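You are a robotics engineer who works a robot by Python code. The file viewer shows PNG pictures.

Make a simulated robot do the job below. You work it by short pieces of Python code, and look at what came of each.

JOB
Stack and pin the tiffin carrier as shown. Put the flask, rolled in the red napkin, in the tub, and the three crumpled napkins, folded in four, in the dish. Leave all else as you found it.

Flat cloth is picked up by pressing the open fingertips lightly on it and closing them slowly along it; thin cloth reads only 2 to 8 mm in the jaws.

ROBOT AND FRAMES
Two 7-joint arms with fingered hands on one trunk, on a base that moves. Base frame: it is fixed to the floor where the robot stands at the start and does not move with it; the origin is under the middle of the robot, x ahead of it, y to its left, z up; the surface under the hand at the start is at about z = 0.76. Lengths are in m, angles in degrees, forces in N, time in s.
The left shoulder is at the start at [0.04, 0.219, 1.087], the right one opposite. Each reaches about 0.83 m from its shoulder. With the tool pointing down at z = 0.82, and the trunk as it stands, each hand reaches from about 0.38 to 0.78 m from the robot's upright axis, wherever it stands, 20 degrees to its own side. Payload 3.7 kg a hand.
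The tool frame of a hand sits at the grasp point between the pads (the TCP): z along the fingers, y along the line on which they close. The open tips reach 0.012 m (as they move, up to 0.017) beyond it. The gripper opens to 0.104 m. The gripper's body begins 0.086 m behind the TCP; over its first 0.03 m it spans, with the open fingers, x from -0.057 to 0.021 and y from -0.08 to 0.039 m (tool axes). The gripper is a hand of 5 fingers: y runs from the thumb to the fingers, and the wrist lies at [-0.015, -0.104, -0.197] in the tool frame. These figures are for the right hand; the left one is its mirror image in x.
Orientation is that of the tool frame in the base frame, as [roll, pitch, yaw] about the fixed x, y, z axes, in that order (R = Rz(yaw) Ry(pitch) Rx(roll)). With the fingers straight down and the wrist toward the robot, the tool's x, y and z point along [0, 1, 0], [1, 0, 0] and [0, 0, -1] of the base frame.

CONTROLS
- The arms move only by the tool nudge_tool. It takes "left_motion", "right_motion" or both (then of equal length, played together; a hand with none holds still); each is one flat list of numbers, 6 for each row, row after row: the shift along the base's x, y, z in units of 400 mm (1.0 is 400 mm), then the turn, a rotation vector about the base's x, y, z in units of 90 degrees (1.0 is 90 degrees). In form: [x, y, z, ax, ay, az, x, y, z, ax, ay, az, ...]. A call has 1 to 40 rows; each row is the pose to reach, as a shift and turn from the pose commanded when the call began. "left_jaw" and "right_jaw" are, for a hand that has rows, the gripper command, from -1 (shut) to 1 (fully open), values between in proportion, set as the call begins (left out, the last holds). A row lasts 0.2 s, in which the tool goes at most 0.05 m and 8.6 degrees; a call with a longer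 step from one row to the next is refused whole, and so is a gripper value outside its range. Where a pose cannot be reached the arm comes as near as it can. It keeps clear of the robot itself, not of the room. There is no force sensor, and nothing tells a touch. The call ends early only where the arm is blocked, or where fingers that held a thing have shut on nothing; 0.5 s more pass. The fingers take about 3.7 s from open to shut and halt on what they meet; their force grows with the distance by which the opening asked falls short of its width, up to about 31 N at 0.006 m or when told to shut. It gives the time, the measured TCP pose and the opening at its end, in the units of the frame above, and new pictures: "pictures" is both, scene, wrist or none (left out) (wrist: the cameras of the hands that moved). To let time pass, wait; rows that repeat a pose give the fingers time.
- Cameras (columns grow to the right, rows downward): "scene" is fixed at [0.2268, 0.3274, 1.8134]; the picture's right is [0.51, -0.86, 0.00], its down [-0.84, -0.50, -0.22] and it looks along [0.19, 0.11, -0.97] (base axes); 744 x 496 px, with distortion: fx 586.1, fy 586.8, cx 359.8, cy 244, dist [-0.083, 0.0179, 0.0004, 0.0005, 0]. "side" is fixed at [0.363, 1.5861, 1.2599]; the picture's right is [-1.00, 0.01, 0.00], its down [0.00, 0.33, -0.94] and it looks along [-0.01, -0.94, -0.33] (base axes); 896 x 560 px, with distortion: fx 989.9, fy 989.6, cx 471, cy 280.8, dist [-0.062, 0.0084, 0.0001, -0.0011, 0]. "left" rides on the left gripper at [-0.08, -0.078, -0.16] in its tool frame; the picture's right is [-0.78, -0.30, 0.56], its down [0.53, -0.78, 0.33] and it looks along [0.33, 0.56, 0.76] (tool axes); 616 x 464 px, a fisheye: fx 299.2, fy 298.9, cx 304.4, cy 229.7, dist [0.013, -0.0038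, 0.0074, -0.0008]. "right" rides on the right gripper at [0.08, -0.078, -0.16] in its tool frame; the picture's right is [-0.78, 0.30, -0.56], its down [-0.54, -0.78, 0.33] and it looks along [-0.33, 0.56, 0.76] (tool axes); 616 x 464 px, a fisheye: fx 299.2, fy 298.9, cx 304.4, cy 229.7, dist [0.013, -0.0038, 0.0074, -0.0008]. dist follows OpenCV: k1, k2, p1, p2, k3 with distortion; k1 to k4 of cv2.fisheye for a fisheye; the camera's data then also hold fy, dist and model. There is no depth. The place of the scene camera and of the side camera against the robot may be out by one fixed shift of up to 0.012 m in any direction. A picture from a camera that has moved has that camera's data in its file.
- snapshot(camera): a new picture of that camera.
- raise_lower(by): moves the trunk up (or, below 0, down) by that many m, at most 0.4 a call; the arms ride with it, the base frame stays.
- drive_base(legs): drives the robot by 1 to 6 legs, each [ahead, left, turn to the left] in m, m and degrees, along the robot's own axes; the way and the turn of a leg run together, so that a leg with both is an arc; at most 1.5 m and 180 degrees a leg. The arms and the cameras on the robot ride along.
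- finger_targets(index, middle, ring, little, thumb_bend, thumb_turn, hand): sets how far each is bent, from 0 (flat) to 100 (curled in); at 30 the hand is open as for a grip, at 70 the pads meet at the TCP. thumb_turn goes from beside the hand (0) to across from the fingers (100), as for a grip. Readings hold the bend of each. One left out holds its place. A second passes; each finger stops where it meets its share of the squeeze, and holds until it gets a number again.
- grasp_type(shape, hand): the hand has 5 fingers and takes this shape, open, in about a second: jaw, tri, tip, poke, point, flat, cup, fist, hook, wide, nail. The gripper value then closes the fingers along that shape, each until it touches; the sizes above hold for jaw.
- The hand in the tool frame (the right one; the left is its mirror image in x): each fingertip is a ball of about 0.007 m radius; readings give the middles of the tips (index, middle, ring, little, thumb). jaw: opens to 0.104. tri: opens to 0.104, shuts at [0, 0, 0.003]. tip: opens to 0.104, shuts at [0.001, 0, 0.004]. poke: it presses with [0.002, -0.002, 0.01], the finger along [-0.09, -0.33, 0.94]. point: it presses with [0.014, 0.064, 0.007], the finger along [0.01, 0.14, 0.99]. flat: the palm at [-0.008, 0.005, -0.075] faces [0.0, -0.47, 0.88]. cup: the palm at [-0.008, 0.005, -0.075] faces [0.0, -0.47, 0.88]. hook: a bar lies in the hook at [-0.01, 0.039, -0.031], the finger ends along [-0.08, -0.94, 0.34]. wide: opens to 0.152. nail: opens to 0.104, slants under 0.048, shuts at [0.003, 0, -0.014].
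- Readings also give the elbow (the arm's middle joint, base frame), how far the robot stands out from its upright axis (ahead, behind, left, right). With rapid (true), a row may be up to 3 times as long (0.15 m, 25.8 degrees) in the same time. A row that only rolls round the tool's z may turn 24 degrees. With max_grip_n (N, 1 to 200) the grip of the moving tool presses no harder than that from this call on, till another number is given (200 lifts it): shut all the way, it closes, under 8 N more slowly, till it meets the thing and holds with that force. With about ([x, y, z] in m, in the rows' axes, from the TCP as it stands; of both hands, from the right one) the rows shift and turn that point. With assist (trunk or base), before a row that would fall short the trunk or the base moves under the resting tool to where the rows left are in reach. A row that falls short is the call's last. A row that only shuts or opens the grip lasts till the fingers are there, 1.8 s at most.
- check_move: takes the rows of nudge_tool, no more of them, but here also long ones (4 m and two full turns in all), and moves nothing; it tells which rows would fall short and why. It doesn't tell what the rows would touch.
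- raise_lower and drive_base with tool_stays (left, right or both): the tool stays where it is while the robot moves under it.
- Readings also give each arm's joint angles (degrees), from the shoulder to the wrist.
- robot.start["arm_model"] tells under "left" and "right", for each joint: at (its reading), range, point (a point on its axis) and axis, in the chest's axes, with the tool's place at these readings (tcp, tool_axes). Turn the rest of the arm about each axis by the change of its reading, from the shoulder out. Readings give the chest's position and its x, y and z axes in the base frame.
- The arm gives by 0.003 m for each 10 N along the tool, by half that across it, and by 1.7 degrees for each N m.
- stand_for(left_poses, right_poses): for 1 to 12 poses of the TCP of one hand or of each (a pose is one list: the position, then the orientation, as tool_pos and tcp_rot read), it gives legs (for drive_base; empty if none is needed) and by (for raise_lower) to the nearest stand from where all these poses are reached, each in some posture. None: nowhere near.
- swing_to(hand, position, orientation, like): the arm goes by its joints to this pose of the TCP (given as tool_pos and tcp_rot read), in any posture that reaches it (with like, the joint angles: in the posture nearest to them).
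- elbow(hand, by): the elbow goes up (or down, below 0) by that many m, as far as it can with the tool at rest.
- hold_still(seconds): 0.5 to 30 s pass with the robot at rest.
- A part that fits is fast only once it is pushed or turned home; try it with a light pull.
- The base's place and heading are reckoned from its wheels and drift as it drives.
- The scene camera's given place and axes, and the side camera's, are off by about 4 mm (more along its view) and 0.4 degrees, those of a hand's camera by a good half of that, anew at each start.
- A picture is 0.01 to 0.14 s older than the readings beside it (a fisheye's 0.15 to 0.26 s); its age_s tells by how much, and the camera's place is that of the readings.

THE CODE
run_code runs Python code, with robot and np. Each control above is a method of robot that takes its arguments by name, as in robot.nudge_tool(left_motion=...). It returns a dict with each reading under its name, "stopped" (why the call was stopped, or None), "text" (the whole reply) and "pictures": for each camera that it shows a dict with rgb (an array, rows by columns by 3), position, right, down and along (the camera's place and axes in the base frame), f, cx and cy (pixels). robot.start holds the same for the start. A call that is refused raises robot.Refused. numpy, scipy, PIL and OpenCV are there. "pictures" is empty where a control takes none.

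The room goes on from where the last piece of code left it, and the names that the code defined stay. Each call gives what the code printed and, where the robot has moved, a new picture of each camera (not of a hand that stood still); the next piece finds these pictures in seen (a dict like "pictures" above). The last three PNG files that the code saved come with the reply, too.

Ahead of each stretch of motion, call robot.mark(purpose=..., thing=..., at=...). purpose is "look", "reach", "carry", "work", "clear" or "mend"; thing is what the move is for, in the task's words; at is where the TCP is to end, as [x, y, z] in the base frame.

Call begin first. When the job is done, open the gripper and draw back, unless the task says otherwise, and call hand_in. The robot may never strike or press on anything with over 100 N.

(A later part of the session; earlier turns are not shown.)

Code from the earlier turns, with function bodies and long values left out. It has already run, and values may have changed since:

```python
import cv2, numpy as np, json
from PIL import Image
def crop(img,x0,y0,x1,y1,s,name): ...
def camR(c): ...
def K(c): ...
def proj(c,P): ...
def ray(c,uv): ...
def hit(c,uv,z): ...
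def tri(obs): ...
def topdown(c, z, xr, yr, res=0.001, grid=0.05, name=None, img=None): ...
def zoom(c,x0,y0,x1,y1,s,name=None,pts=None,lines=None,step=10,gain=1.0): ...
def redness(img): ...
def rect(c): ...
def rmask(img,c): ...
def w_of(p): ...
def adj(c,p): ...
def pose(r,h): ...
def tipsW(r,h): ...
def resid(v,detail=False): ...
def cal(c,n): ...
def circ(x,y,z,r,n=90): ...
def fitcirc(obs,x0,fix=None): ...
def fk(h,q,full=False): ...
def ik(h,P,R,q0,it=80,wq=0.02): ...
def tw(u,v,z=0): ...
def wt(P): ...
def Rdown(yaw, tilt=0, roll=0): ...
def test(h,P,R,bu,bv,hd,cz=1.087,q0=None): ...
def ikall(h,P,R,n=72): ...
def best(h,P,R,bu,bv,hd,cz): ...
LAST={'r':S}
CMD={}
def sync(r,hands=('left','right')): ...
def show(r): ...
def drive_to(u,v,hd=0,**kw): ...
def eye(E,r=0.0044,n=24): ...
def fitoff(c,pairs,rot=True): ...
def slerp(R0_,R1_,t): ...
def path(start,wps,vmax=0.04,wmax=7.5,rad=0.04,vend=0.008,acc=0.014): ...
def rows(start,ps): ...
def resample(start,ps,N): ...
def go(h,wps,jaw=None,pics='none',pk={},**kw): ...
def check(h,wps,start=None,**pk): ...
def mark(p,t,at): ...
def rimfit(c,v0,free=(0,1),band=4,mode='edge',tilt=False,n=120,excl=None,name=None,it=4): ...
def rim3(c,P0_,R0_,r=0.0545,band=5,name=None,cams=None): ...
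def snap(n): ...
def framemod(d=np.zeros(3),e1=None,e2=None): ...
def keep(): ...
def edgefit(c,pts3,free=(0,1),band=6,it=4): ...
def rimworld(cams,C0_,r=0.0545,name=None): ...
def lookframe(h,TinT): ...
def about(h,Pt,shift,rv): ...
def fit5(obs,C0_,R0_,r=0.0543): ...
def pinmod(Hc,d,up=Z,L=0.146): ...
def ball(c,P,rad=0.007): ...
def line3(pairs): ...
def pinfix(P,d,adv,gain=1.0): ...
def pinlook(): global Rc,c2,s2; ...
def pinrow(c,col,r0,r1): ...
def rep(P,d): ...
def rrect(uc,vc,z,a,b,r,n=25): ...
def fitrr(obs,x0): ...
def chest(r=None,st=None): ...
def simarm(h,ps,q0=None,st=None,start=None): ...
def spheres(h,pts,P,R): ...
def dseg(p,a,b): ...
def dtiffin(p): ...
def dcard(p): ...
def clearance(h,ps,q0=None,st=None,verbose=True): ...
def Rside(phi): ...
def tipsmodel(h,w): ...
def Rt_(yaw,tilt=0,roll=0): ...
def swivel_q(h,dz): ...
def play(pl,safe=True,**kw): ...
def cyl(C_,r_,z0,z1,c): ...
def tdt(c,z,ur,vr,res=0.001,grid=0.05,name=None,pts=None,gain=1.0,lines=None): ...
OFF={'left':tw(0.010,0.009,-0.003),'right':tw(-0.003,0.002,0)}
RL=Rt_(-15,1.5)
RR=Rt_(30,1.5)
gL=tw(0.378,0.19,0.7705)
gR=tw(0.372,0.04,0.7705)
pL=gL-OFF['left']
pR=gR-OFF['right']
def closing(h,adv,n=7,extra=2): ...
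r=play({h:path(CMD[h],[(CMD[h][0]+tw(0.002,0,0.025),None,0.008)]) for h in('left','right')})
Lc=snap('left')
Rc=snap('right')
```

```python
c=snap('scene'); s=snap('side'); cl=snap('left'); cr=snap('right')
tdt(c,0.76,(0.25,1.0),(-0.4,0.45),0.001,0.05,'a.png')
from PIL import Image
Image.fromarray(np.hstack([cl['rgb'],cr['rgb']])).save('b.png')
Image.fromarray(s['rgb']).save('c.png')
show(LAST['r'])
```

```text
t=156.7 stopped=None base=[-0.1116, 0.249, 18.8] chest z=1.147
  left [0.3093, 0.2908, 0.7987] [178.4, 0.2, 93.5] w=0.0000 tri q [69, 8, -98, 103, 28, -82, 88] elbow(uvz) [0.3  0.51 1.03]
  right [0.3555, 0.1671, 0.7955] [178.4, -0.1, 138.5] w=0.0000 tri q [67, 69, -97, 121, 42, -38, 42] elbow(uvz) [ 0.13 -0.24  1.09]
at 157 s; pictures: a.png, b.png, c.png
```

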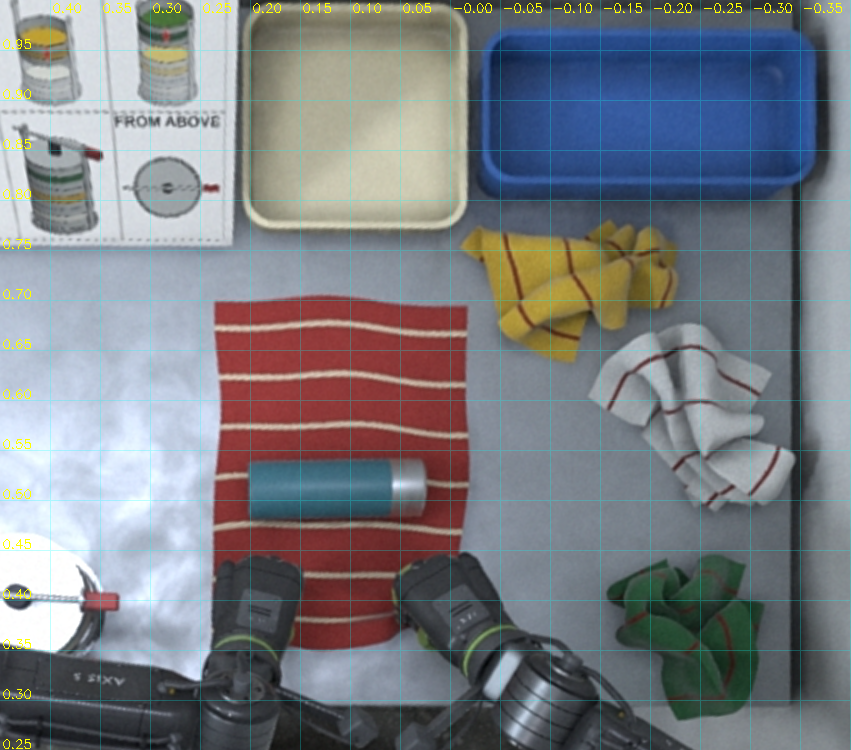

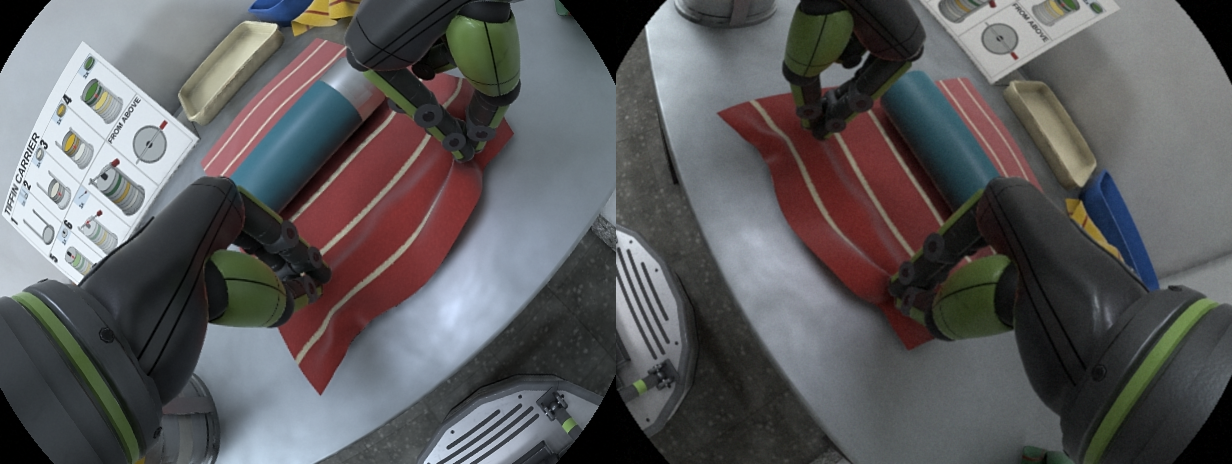

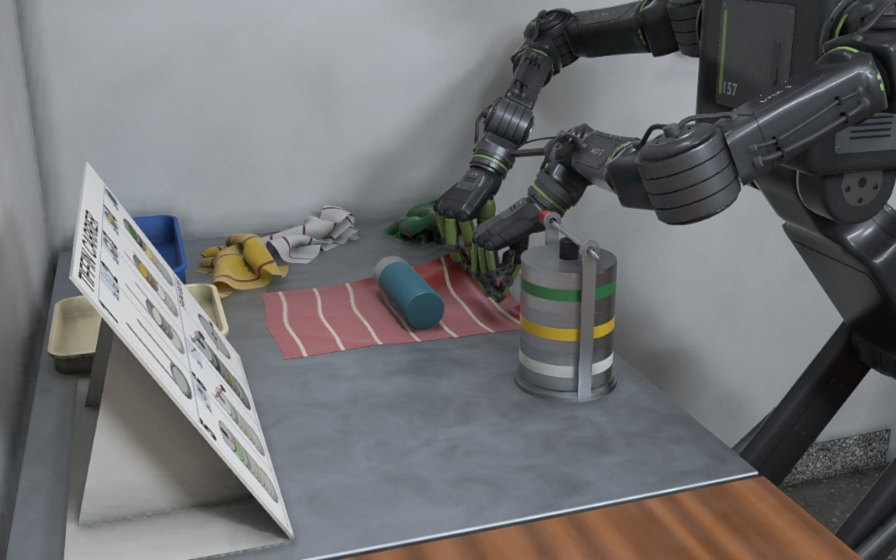

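```python
zoom(cr,80,60,340,360,3.2,'a.png',gain=1.3,step=20)
zoom(cl,260,80,540,400,3.0,'b.png',gain=1.3,step=20)
tdt(cr,0.762,(0.28,0.56),(-0.03,0.30),0.0004,0.02,'c.png',gain=1.3)
r=LAST['r']
for h in ('left','right'):
    print(h,np.round([wt(p+OFF[h]) for p in tipsW(r,h)],4))
print(r['text'])
```

```text
left [[0.3971 0.1765 0.7913]
 [0.3993 0.1951 0.7925]
 [0.3948 0.2129 0.8577]
 [0.3955 0.2245 0.8631]
 [0.3932 0.1868 0.7924]]
right [[0.3784 0.0534 0.7938]
 [0.3912 0.0428 0.7915]
 [0.394  0.0237 0.8609]
 [0.4004 0.0133 0.8648]
 [0.3806 0.0446 0.7925]]
time_s: 156.7
left_tool_pos: [0.3093, 0.2908, 0.7987]
left_tcp_rot: [178.4, 0.2, 93.5]
left_grip_width: 0.0
left_shape: tri
left_bend: [70.0, 71.0, 100.0, 100.0, 70.0, 100.0]
left_fingertips: [[-0.01, 0.0044, 0.0046], [0.0086, 0.0018, 0.0032], [0.0244, -0.0053, -0.0623], [0.0358, -0.0075, -0.0678], [-0.001, -0.002, 0.0032]]
left_joint angles: [68.7, 7.7, -98.2, 103.4, 27.9, -81.5, 88.4]
left_elbow: [0.1271, 0.5839, 1.0289]
right_tool_pos: [0.3555, 0.1671, 0.7955]
right_tcp_rot: [178.4, -0.1, 138.5]
right_grip_width: 0.0
right_shape: tri
right_bend: [72.0, 71.0, 100.0, 100.0, 70.0, 100.0]
right_fingertips: [[0.0087, -0.005, 0.0016], [-0.0069, 0.0007, 0.004], [-0.0247, -0.0046, -0.0656], [-0.0369, -0.0041, -0.0695], [0.0, -0.0076, 0.0028]]
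right_joint angles: [67.4, 69.2, -96.6, 120.8, 41.9, -38.2, 41.7]
right_elbow: [0.2, -0.1829, 1.0941]
left joints allow a turn about the tool's z of: [60.0, -110.0]
right joints allow a turn about the tool's z of: [130.0, -10.0]
trunk travel left (down, up): [-0.384, 0.087]
robot x, y, heading: [-0.1116, 0.249, 18.8]
stands out: [0.47, 0.35, 0.3, 0.58]
chest position: [-0.1109, 0.2475, 1.1465]
chest axes: [[0.9487, 0.3163, -0.0017], [-0.3163, 0.9487, 0.0016], [0.0021, -0.001, 1.0]]
at 157 s; pictures: a.png, b.png, c.png
```

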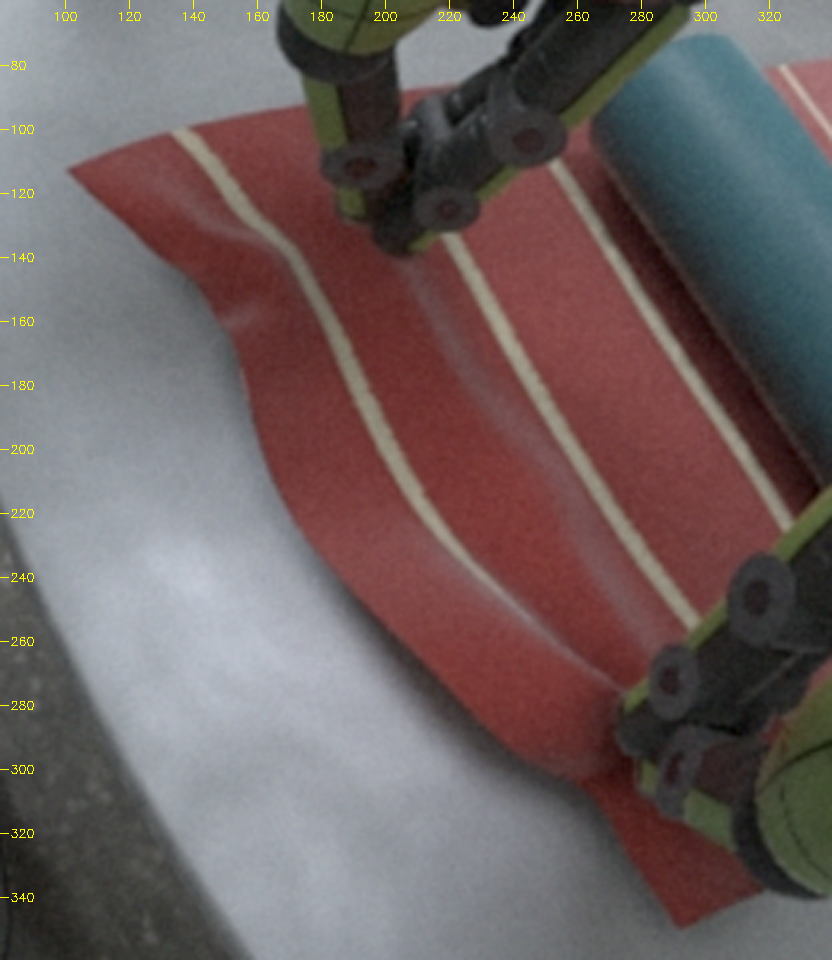

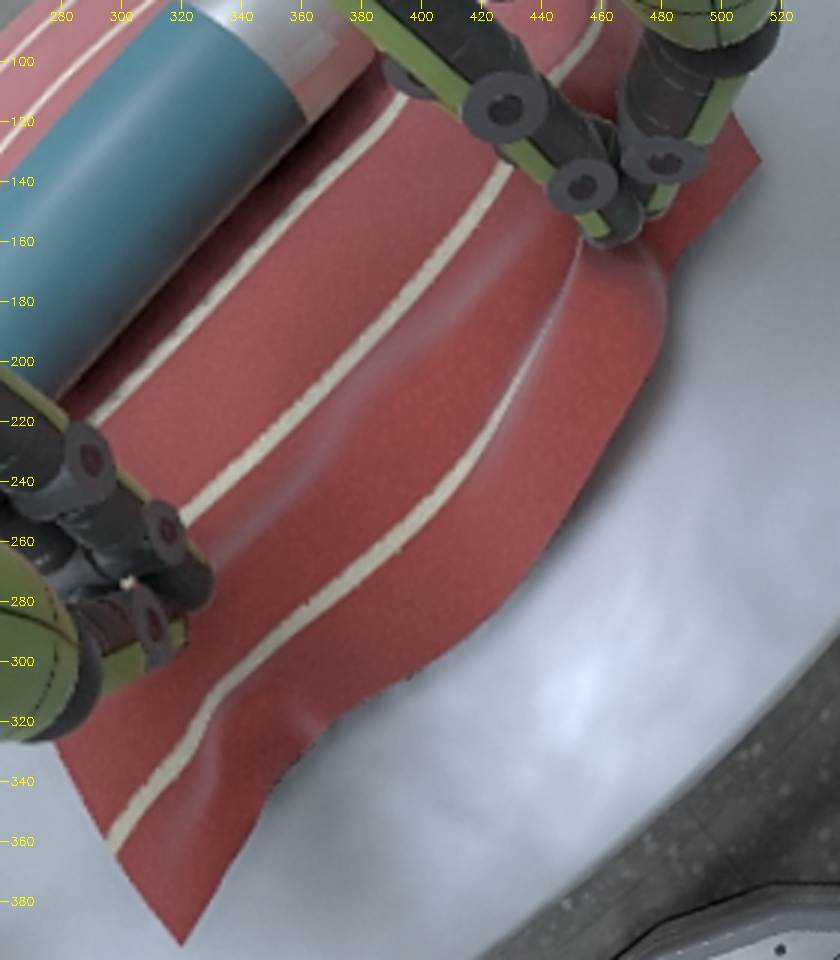

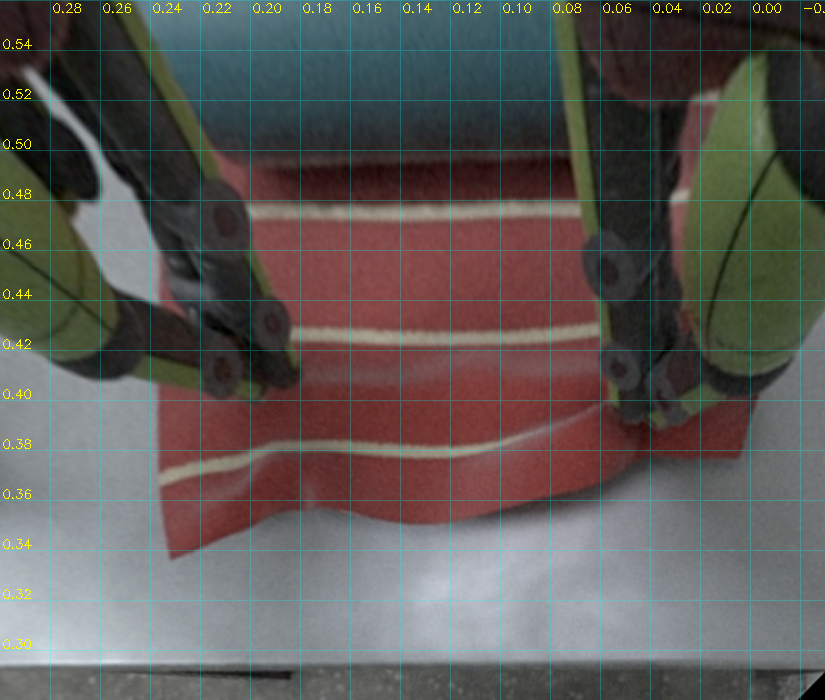

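```python
RL=Rt_(-15,-1.0)
g=tw(0.389,0.199,0)-OFF['left']; g[2]=0.7722
mark('mend','red napkin',g)
r=robot.grasp_type(shape='jaw',hand='left'); LAST['r']=r
print(r['left_fingertips'])
up=g.copy(); up[2]=0.792
p=path(CMD['left'],[(up,RL,0.004)],vend=0.003)
p=resample(p,8) if len(p)<8 else p
r=play({'left':p},jaw={'left':0.05/0.052-1})
print(r['left_fingertips'],r['left_grip_width'])
r=go('left',[(g,RL,0.006)],pk=dict(vend=0.002),pics='wrist')
print(r['left_fingertips'],r['left_bend']); print(np.round([wt(p+OFF['left']) for p in tipsW(r,'left')],4))
cr=snap('right'); zoom(cr,80,60,340,360,3.2,'a.png',gain=1.3,step=20)
```

```text
[[-0.0077, 0.0524, 0.0049], [0.0113, 0.059, 0.0044], [0.0281, 0.0506, 0.0022], [0.0425, 0.0472, -0.0153], [-0.0012, -0.0573, 0.0025]]
Traceback (most recent call last):
  File "code84", line 8, in <module>
    p=resample(p,8) if len(p)<8 else p
      ~~~~~~~~^^^^^
TypeError: resample() missing 1 required positional argument: 'N'
at 158 s; pictures: scene, left, side
```

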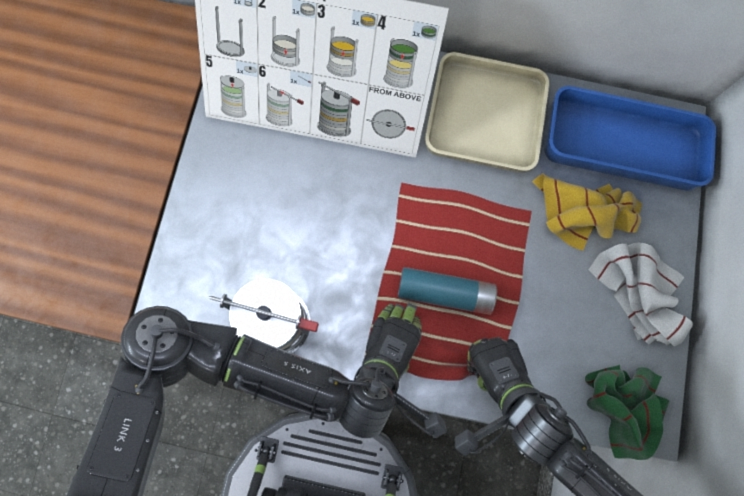

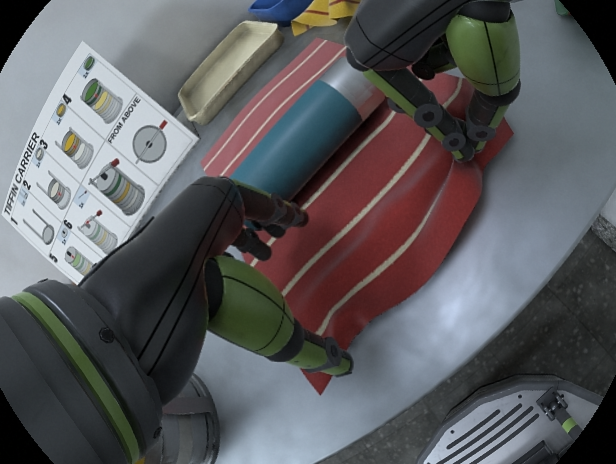

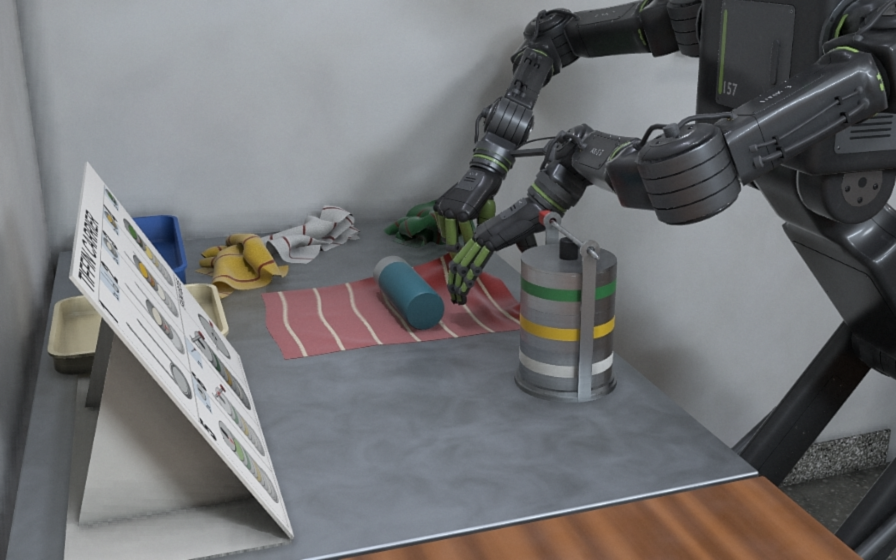

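```python
up=g.copy(); up[2]=0.785
p=path(CMD['left'],[(up,RL,0.0025),(g,RL,0.004)],vend=0.002,rad=0.005)
print(len(p))
r=play({'left':p},jaw={'left':0.05/0.052-1})
print(r['left_fingertips'],r['left_bend']); print(np.round([wt(p+OFF['left']) for p in tipsW(r,'left')],4))
cr=snap('right'); zoom(cr,80,60,340,360,3.2,'a.png',gain=1.3,step=20)
```

```text
11
t=163.0 stopped=None base=[-0.1115, 0.249, 18.8] chest z=1.147
  left [0.2991, 0.3009, 0.7765] [-179.3, 0.1, 93.6] w=0.0498 jaw q [66, 10, -99, 103, 28, -80, 88] elbow(uvz) [0.3  0.52 1.02]
  right [0.3554, 0.1671, 0.7955] [178.4, 0.0, 138.5] w=0.0000 tri q [67, 69, -97, 121, 42, -38, 42] elbow(uvz) [ 0.13 -0.24  1.09]
[[-0.0063, 0.0321, 0.0037], [0.0109, 0.0319, 0.0043], [0.0276, 0.0328, 0.0001], [0.042, 0.0344, -0.0117], [0.0005, -0.033, 0.0032]] [51.0, 51.0, 50.0, 51.0, 51.0, 100.0]
[[0.4182 0.1858 0.7694]
 [0.4224 0.2025 0.7688]
 [0.4275 0.2184 0.773 ]
 [0.4329 0.2319 0.7847]
 [0.357  0.209  0.7707]]
at 163 s; pictures: scene, left, side, a.png
```

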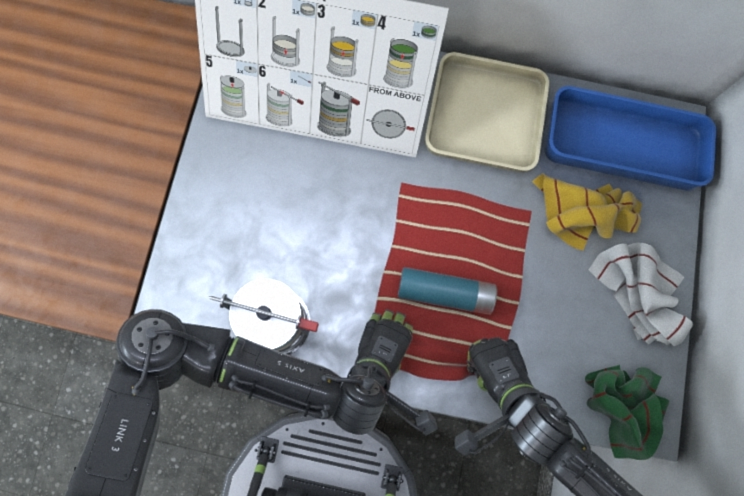

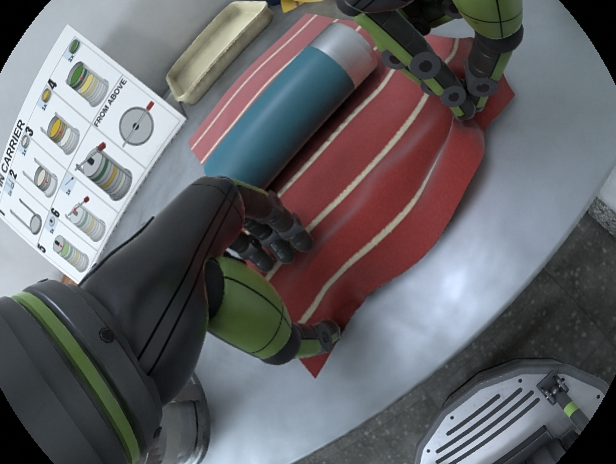

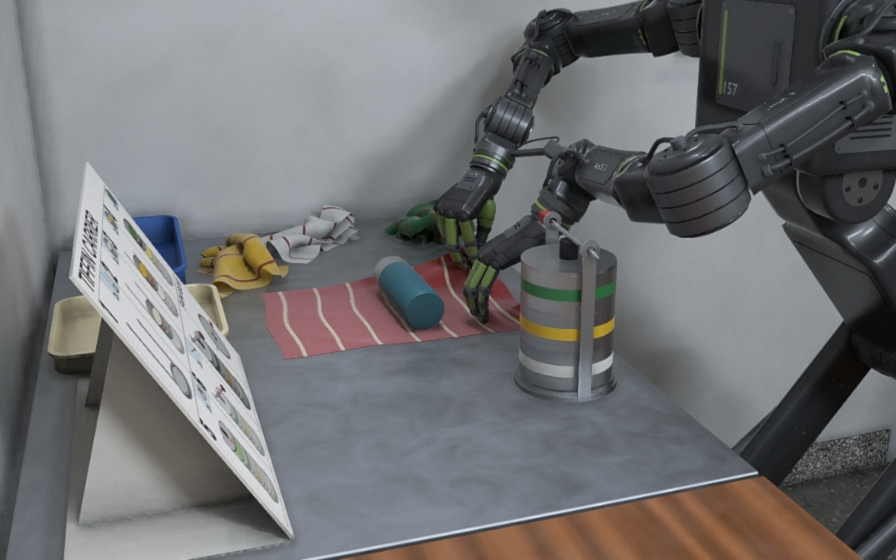

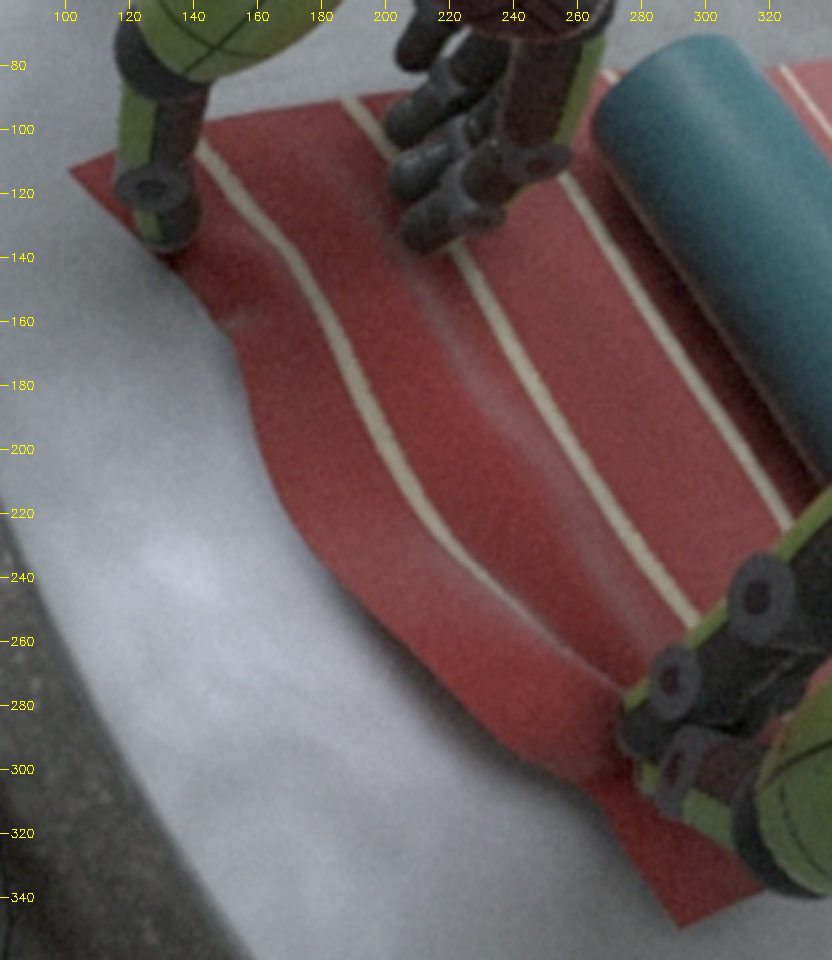

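```python
mark('mend','red napkin',g)
RL=Rt_(-15,0.2)
P0=CMD['left'][0].copy(); P0[2]=0.7715; y=RL[:,1].copy(); y[2]=0; y/=np.linalg.norm(y)
ps=[(P0+y*0.016*min(1,k/9),RL) for k in range(1,12)]
r=play({'left':ps},jaw={'left':-1},max_grip_n=20)
print(r['left_fingertips'],r['left_bend']); print(np.round([wt(p+OFF['left']) for p in tipsW(r,'left')],4))
cr=snap('right'); zoom(cr,80,60,340,360,3.2,'a.png',gain=1.3,step=20)
cl=snap('left'); zoom(cl,200,160,440,400,3.5,'b.png',gain=1.3,step=20)
```

```text
t=165.7 stopped=None base=[-0.1115, 0.249, 18.8] chest z=1.146
  left [0.3159, 0.3016, 0.7773] [179.4, 0.2, 93.5] w=0.0000 jaw q [67, 9, -98, 100, 27, -78, 86] elbow(uvz) [0.3  0.52 1.02]
  right [0.3554, 0.1669, 0.7954] [178.4, 0.0, 138.5] w=0.0000 tri q [67, 69, -97, 121, 42, -38, 42] elbow(uvz) [ 0.13 -0.24  1.09]
[[-0.0048, -0.0001, 0.003], [0.0106, 0.0031, 0.0046], [0.0283, 0.0008, 0.0013], [0.0429, 0.0013, -0.0115], [-0.0001, -0.0063, 0.0028]] [71.0, 71.0, 72.0, 72.0, 70.0, 100.0]
[[0.4036 0.1908 0.7713]
 [0.4107 0.2049 0.7697]
 [0.413  0.2226 0.7729]
 [0.4171 0.2367 0.7857]
 [0.3989 0.197  0.7714]]
at 166 s; pictures: scene, left, side, a.png, b.png
```

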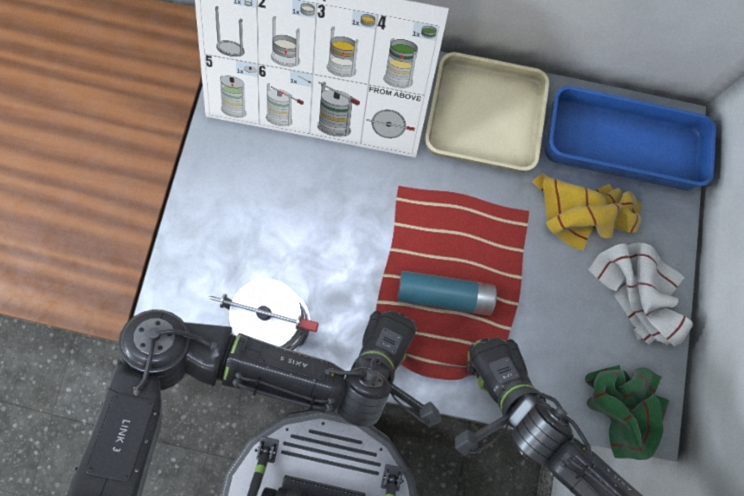

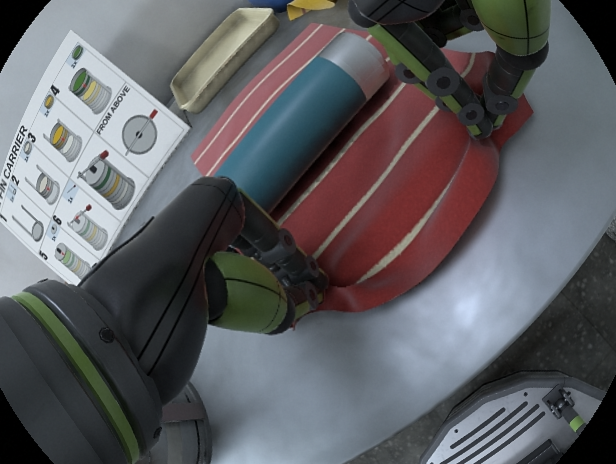

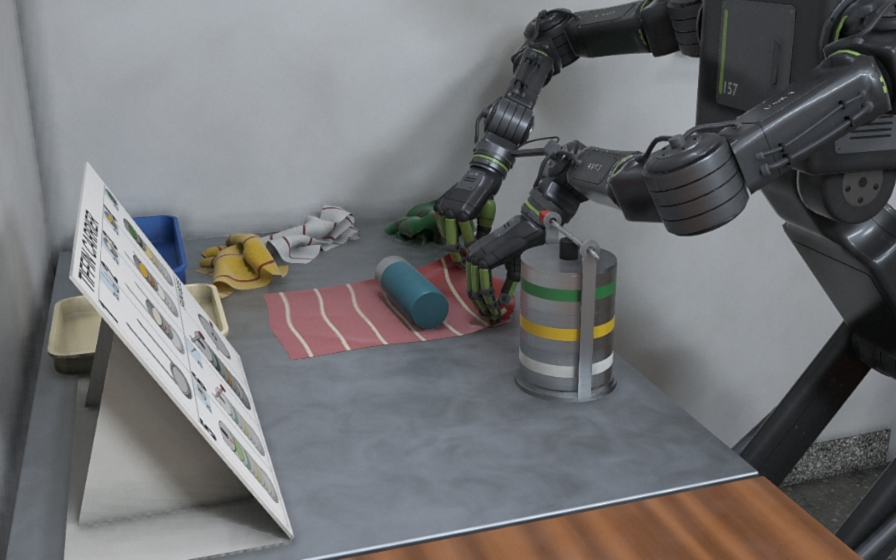

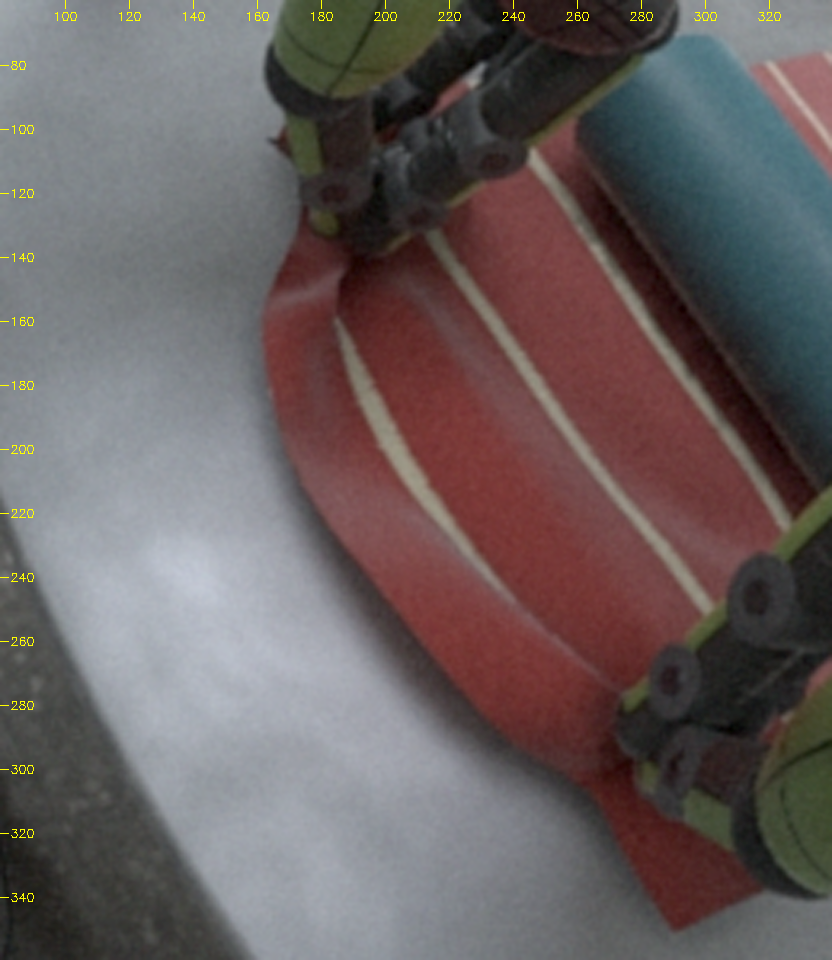

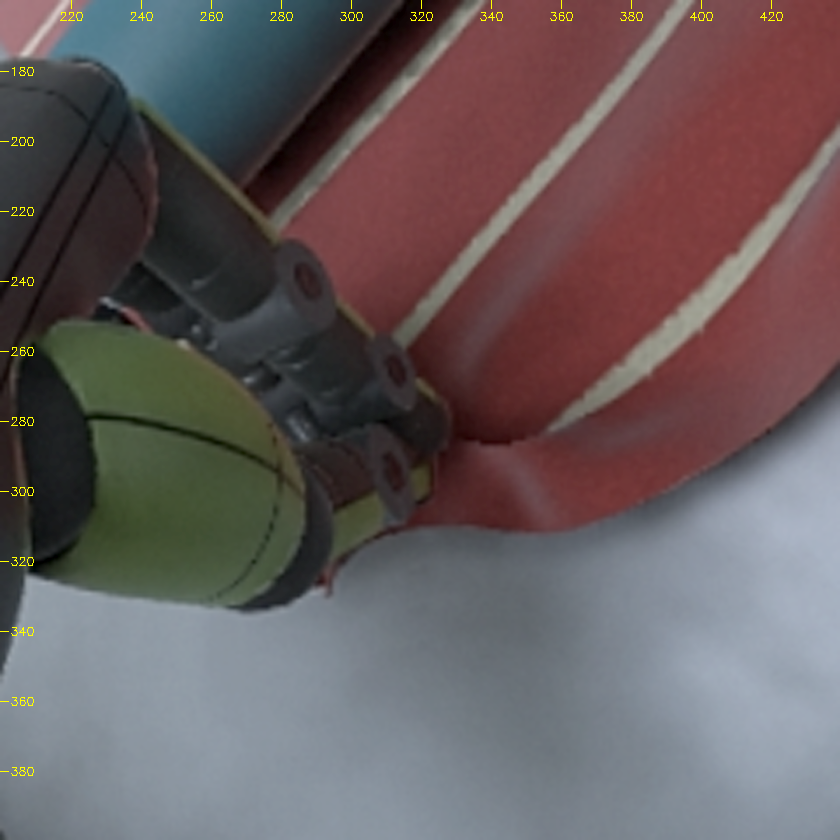

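```python
c0=0.503; rf=0.0285; z0=0.7605
def invol(L,th,c=c0):
    th=np.radians(th); T=np.array([c-rf*np.sin(th),z0+rf-rf*np.cos(th)]); d=np.array([-np.cos(th),np.sin(th)])
    p=T+(L-rf*th)*d; return p[0],p[1]+0.008
for h in CMD: print(h,np.round(wt(CMD[h][0]+OFF[h]),4))
vL=wt(CMD['left'][0]+OFF['left'])[1]; vR=wt(CMD['right'][0]+OFF['right'])[1]
Ll,Lr=0.096,0.118
def arc(ths):
    out={'left':[],'right':[]}
    for th in ths:
        for h,L,v in (('left',Ll,vL),('right',Lr,vR)):
            u,z=invol(L,th); out[h].append((tw(u,v,z)-OFF[h],None))
    return out
A=arc([20,35,50,62])
for h in A: print(h,np.round([wt(p[0]+OFF[h]) for p in A[h]],3))
mark('work','red napkin',A['right'][-1][0])
pl={h:path(CMD[h],A[h],vmax=0.012,rad=0.01) for h in A}
r=play(pl)
cr=snap('right'); cl=snap('left'); Image.fromarray(np.hstack([cl['rgb'],cr['rgb']])).save('b.png')
```

```text
left [0.4045 0.1949 0.7685]
right [0.3879 0.048  0.794 ]
left [[0.412 0.195 0.8  ]
 [0.422 0.195 0.819]
 [0.435 0.195 0.833]
 [0.447 0.195 0.841]]
right [[0.392 0.048 0.807]
 [0.404 0.048 0.831]
 [0.421 0.048 0.85 ]
 [0.437 0.048 0.861]]
t=168.7 stopped=None base=[-0.1115, 0.249, 18.8] chest z=1.147
  left [0.3551, 0.3154, 0.8454] [179.6, -0.1, 93.4] w=0.0000 jaw q [74, 9, -92, 98, 37, -79, 79] elbow(uvz) [0.31 0.52 1.06]
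  right [0.4023, 0.1827, 0.8613] [178.4, -0.1, 138.4] w=0.0000 tri q [79, 66, -95, 116, 60, -43, 30] elbow(uvz) [ 0.15 -0.23  1.12]
at 169 s; pictures: scene, right, left, side, b.png
```

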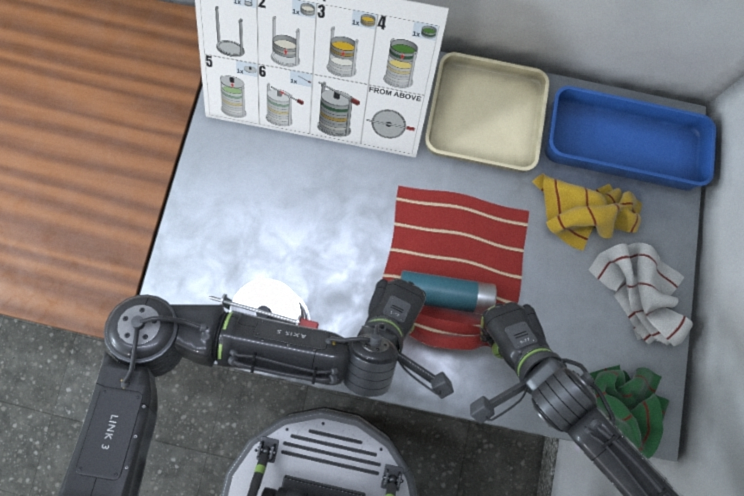

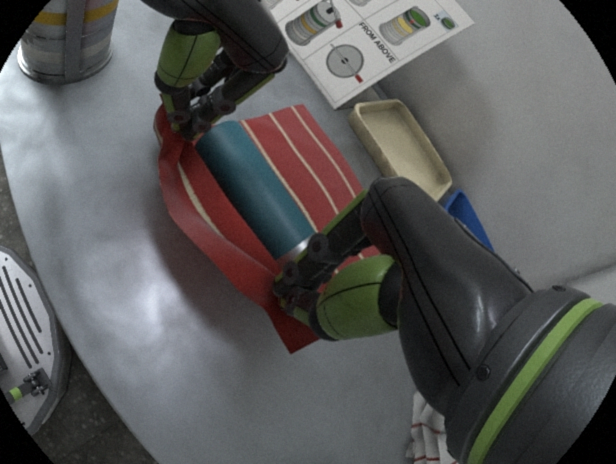

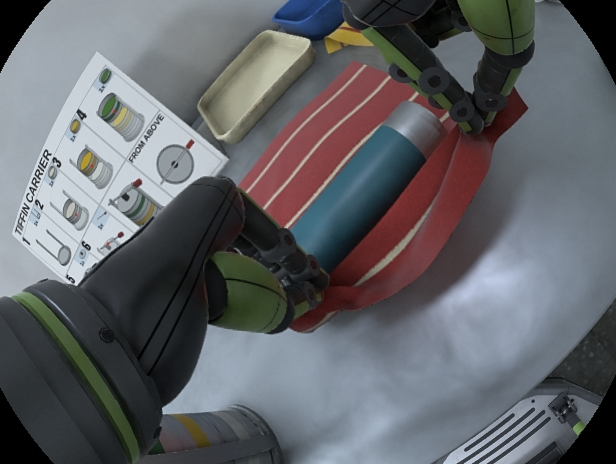

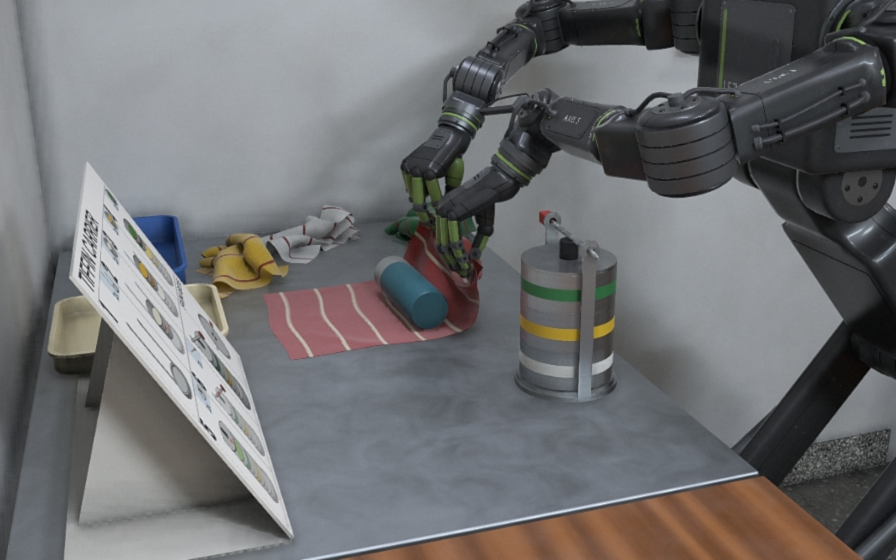

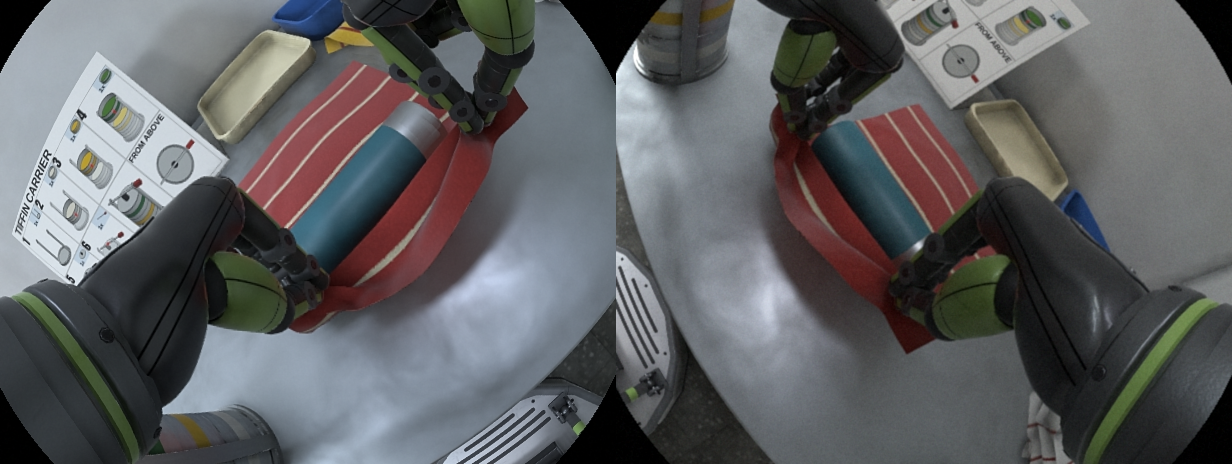

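```python
s=snap('side'); c=snap('scene')
zoom(s,340,170,540,370,4.5,'a.png',gain=1.2,step=20)
zoom(cl,260,60,560,360,3.0,'b.png',gain=1.3,step=20)
tdt(c,0.7875,(0.36,0.74),(-0.08,0.3),0.0005,0.02,'c.png',gain=1.2)
```

```text
at 171 s; pictures: a.png, b.png, c.png
```

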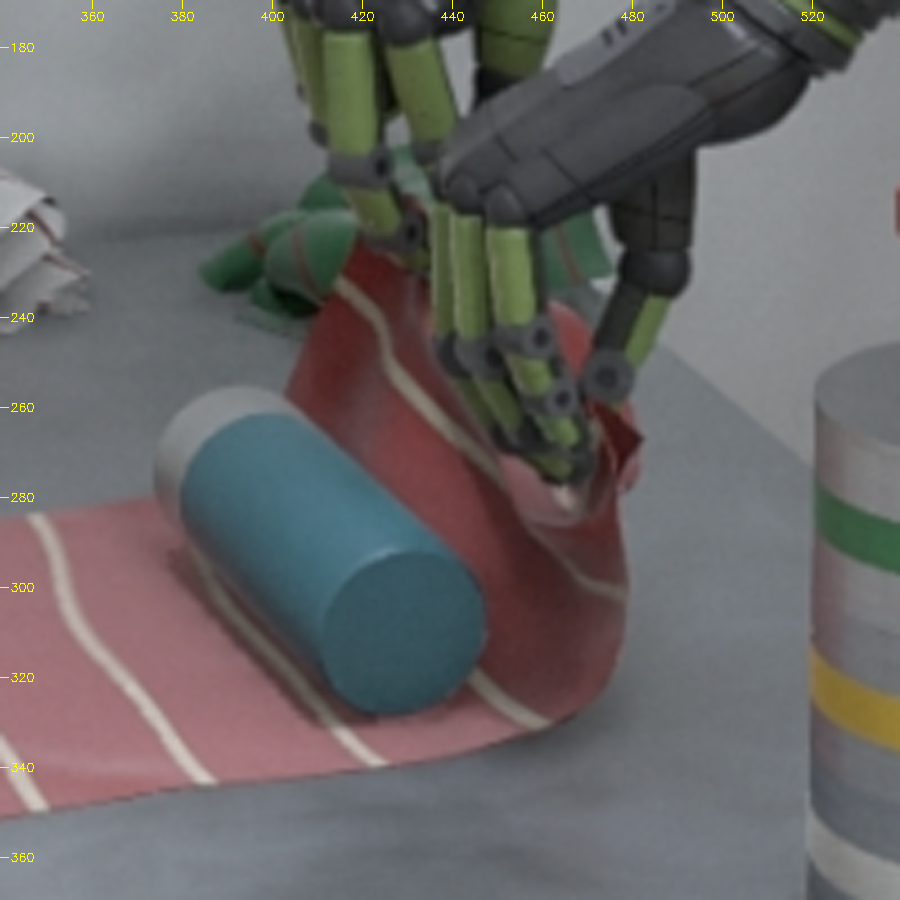

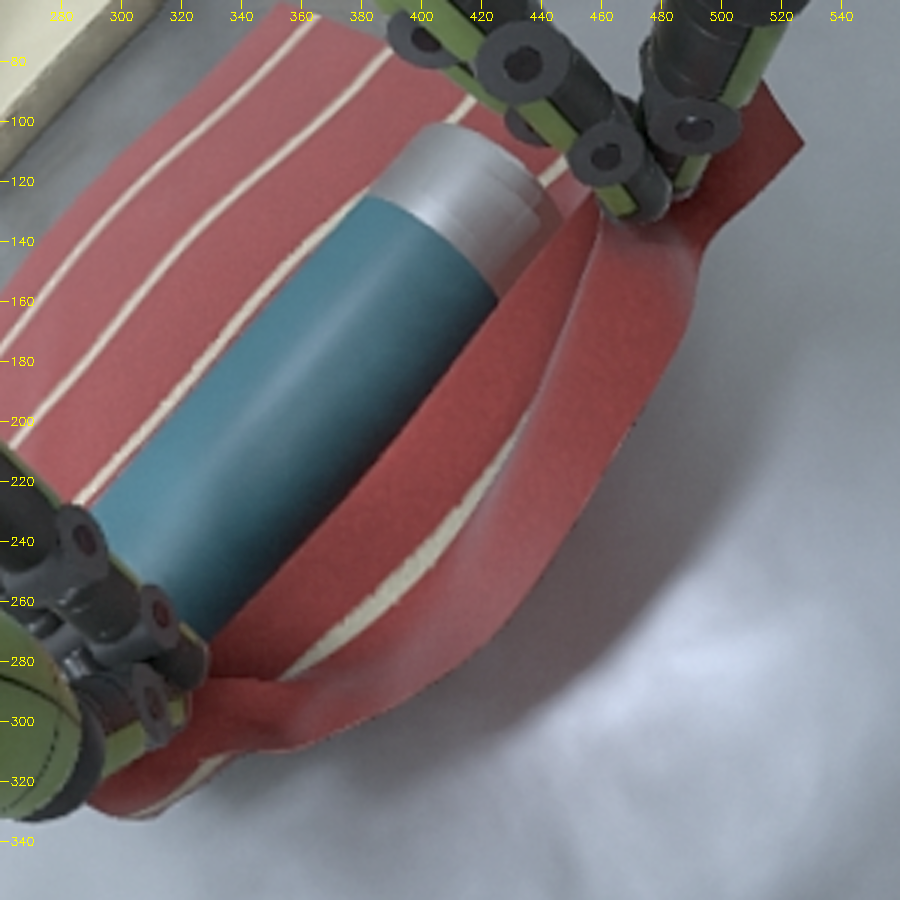

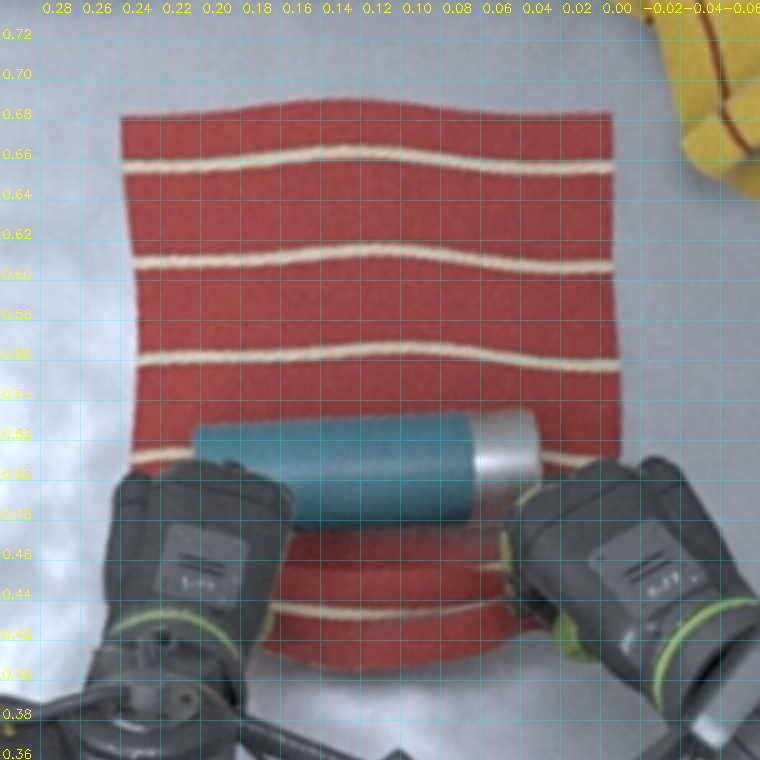

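```python
wl=[(0.475,0.853),(0.510,0.850),(0.548,0.836),(0.575,0.810)]
wr=[(0.476,0.873),(0.517,0.864),(0.556,0.840),(0.583,0.808)]
A={'left':[(tw(u,vL,z)-OFF['left'],None) for u,z in wl],'right':[(tw(u,vR-0.003,z)-OFF['right'],None) for u,z in wr]}
pl={h:path(CMD[h],A[h],vmax=0.014,rad=0.02) for h in A}
for h in pl: print(h,len(pl[h]),clearance(h,pl[h],verbose=False)[0])
```

```text
left 11 {'tiffin': (0.034, 'fore', 10), 'wall': (0.46, 'cam', 0), 'card': (0.176, 'knuckle', 10), 'table': (0.102, 'knuckle', 10)}
right 13 {'tiffin': (0.233, 'cam', 8), 'wall': (0.055, 'elbow', 0), 'card': (0.227, 'knuckle', 12), 'table': (0.098, 'knuckle', 12)}
at 171 s; pictures: none, as the robot has not moved
```

```python
mark('work','red napkin',A['right'][-1][0])
r=play(pl)
s=snap('side'); zoom(s,300,170,500,370,4.5,'a.png',gain=1.2,step=20)
```

```text
t=173.9 stopped=None base=[-0.1115, 0.249, 18.8] chest z=1.147
  left [0.4768, 0.3552, 0.8137] [179.7, 0.1, 93.4] w=0.0000 jaw q [74, 2, -91, 64, 44, -59, 60] elbow(uvz) [0.32 0.48 1.06]
  right [0.5418, 0.2256, 0.8084] [178.5, -0.2, 138.5] w=0.0000 tri q [76, 44, -94, 75, 82, -36, 2] elbow(uvz) [ 0.24 -0.15  1.09]
at 174 s; pictures: scene, right, left, side, a.png
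```

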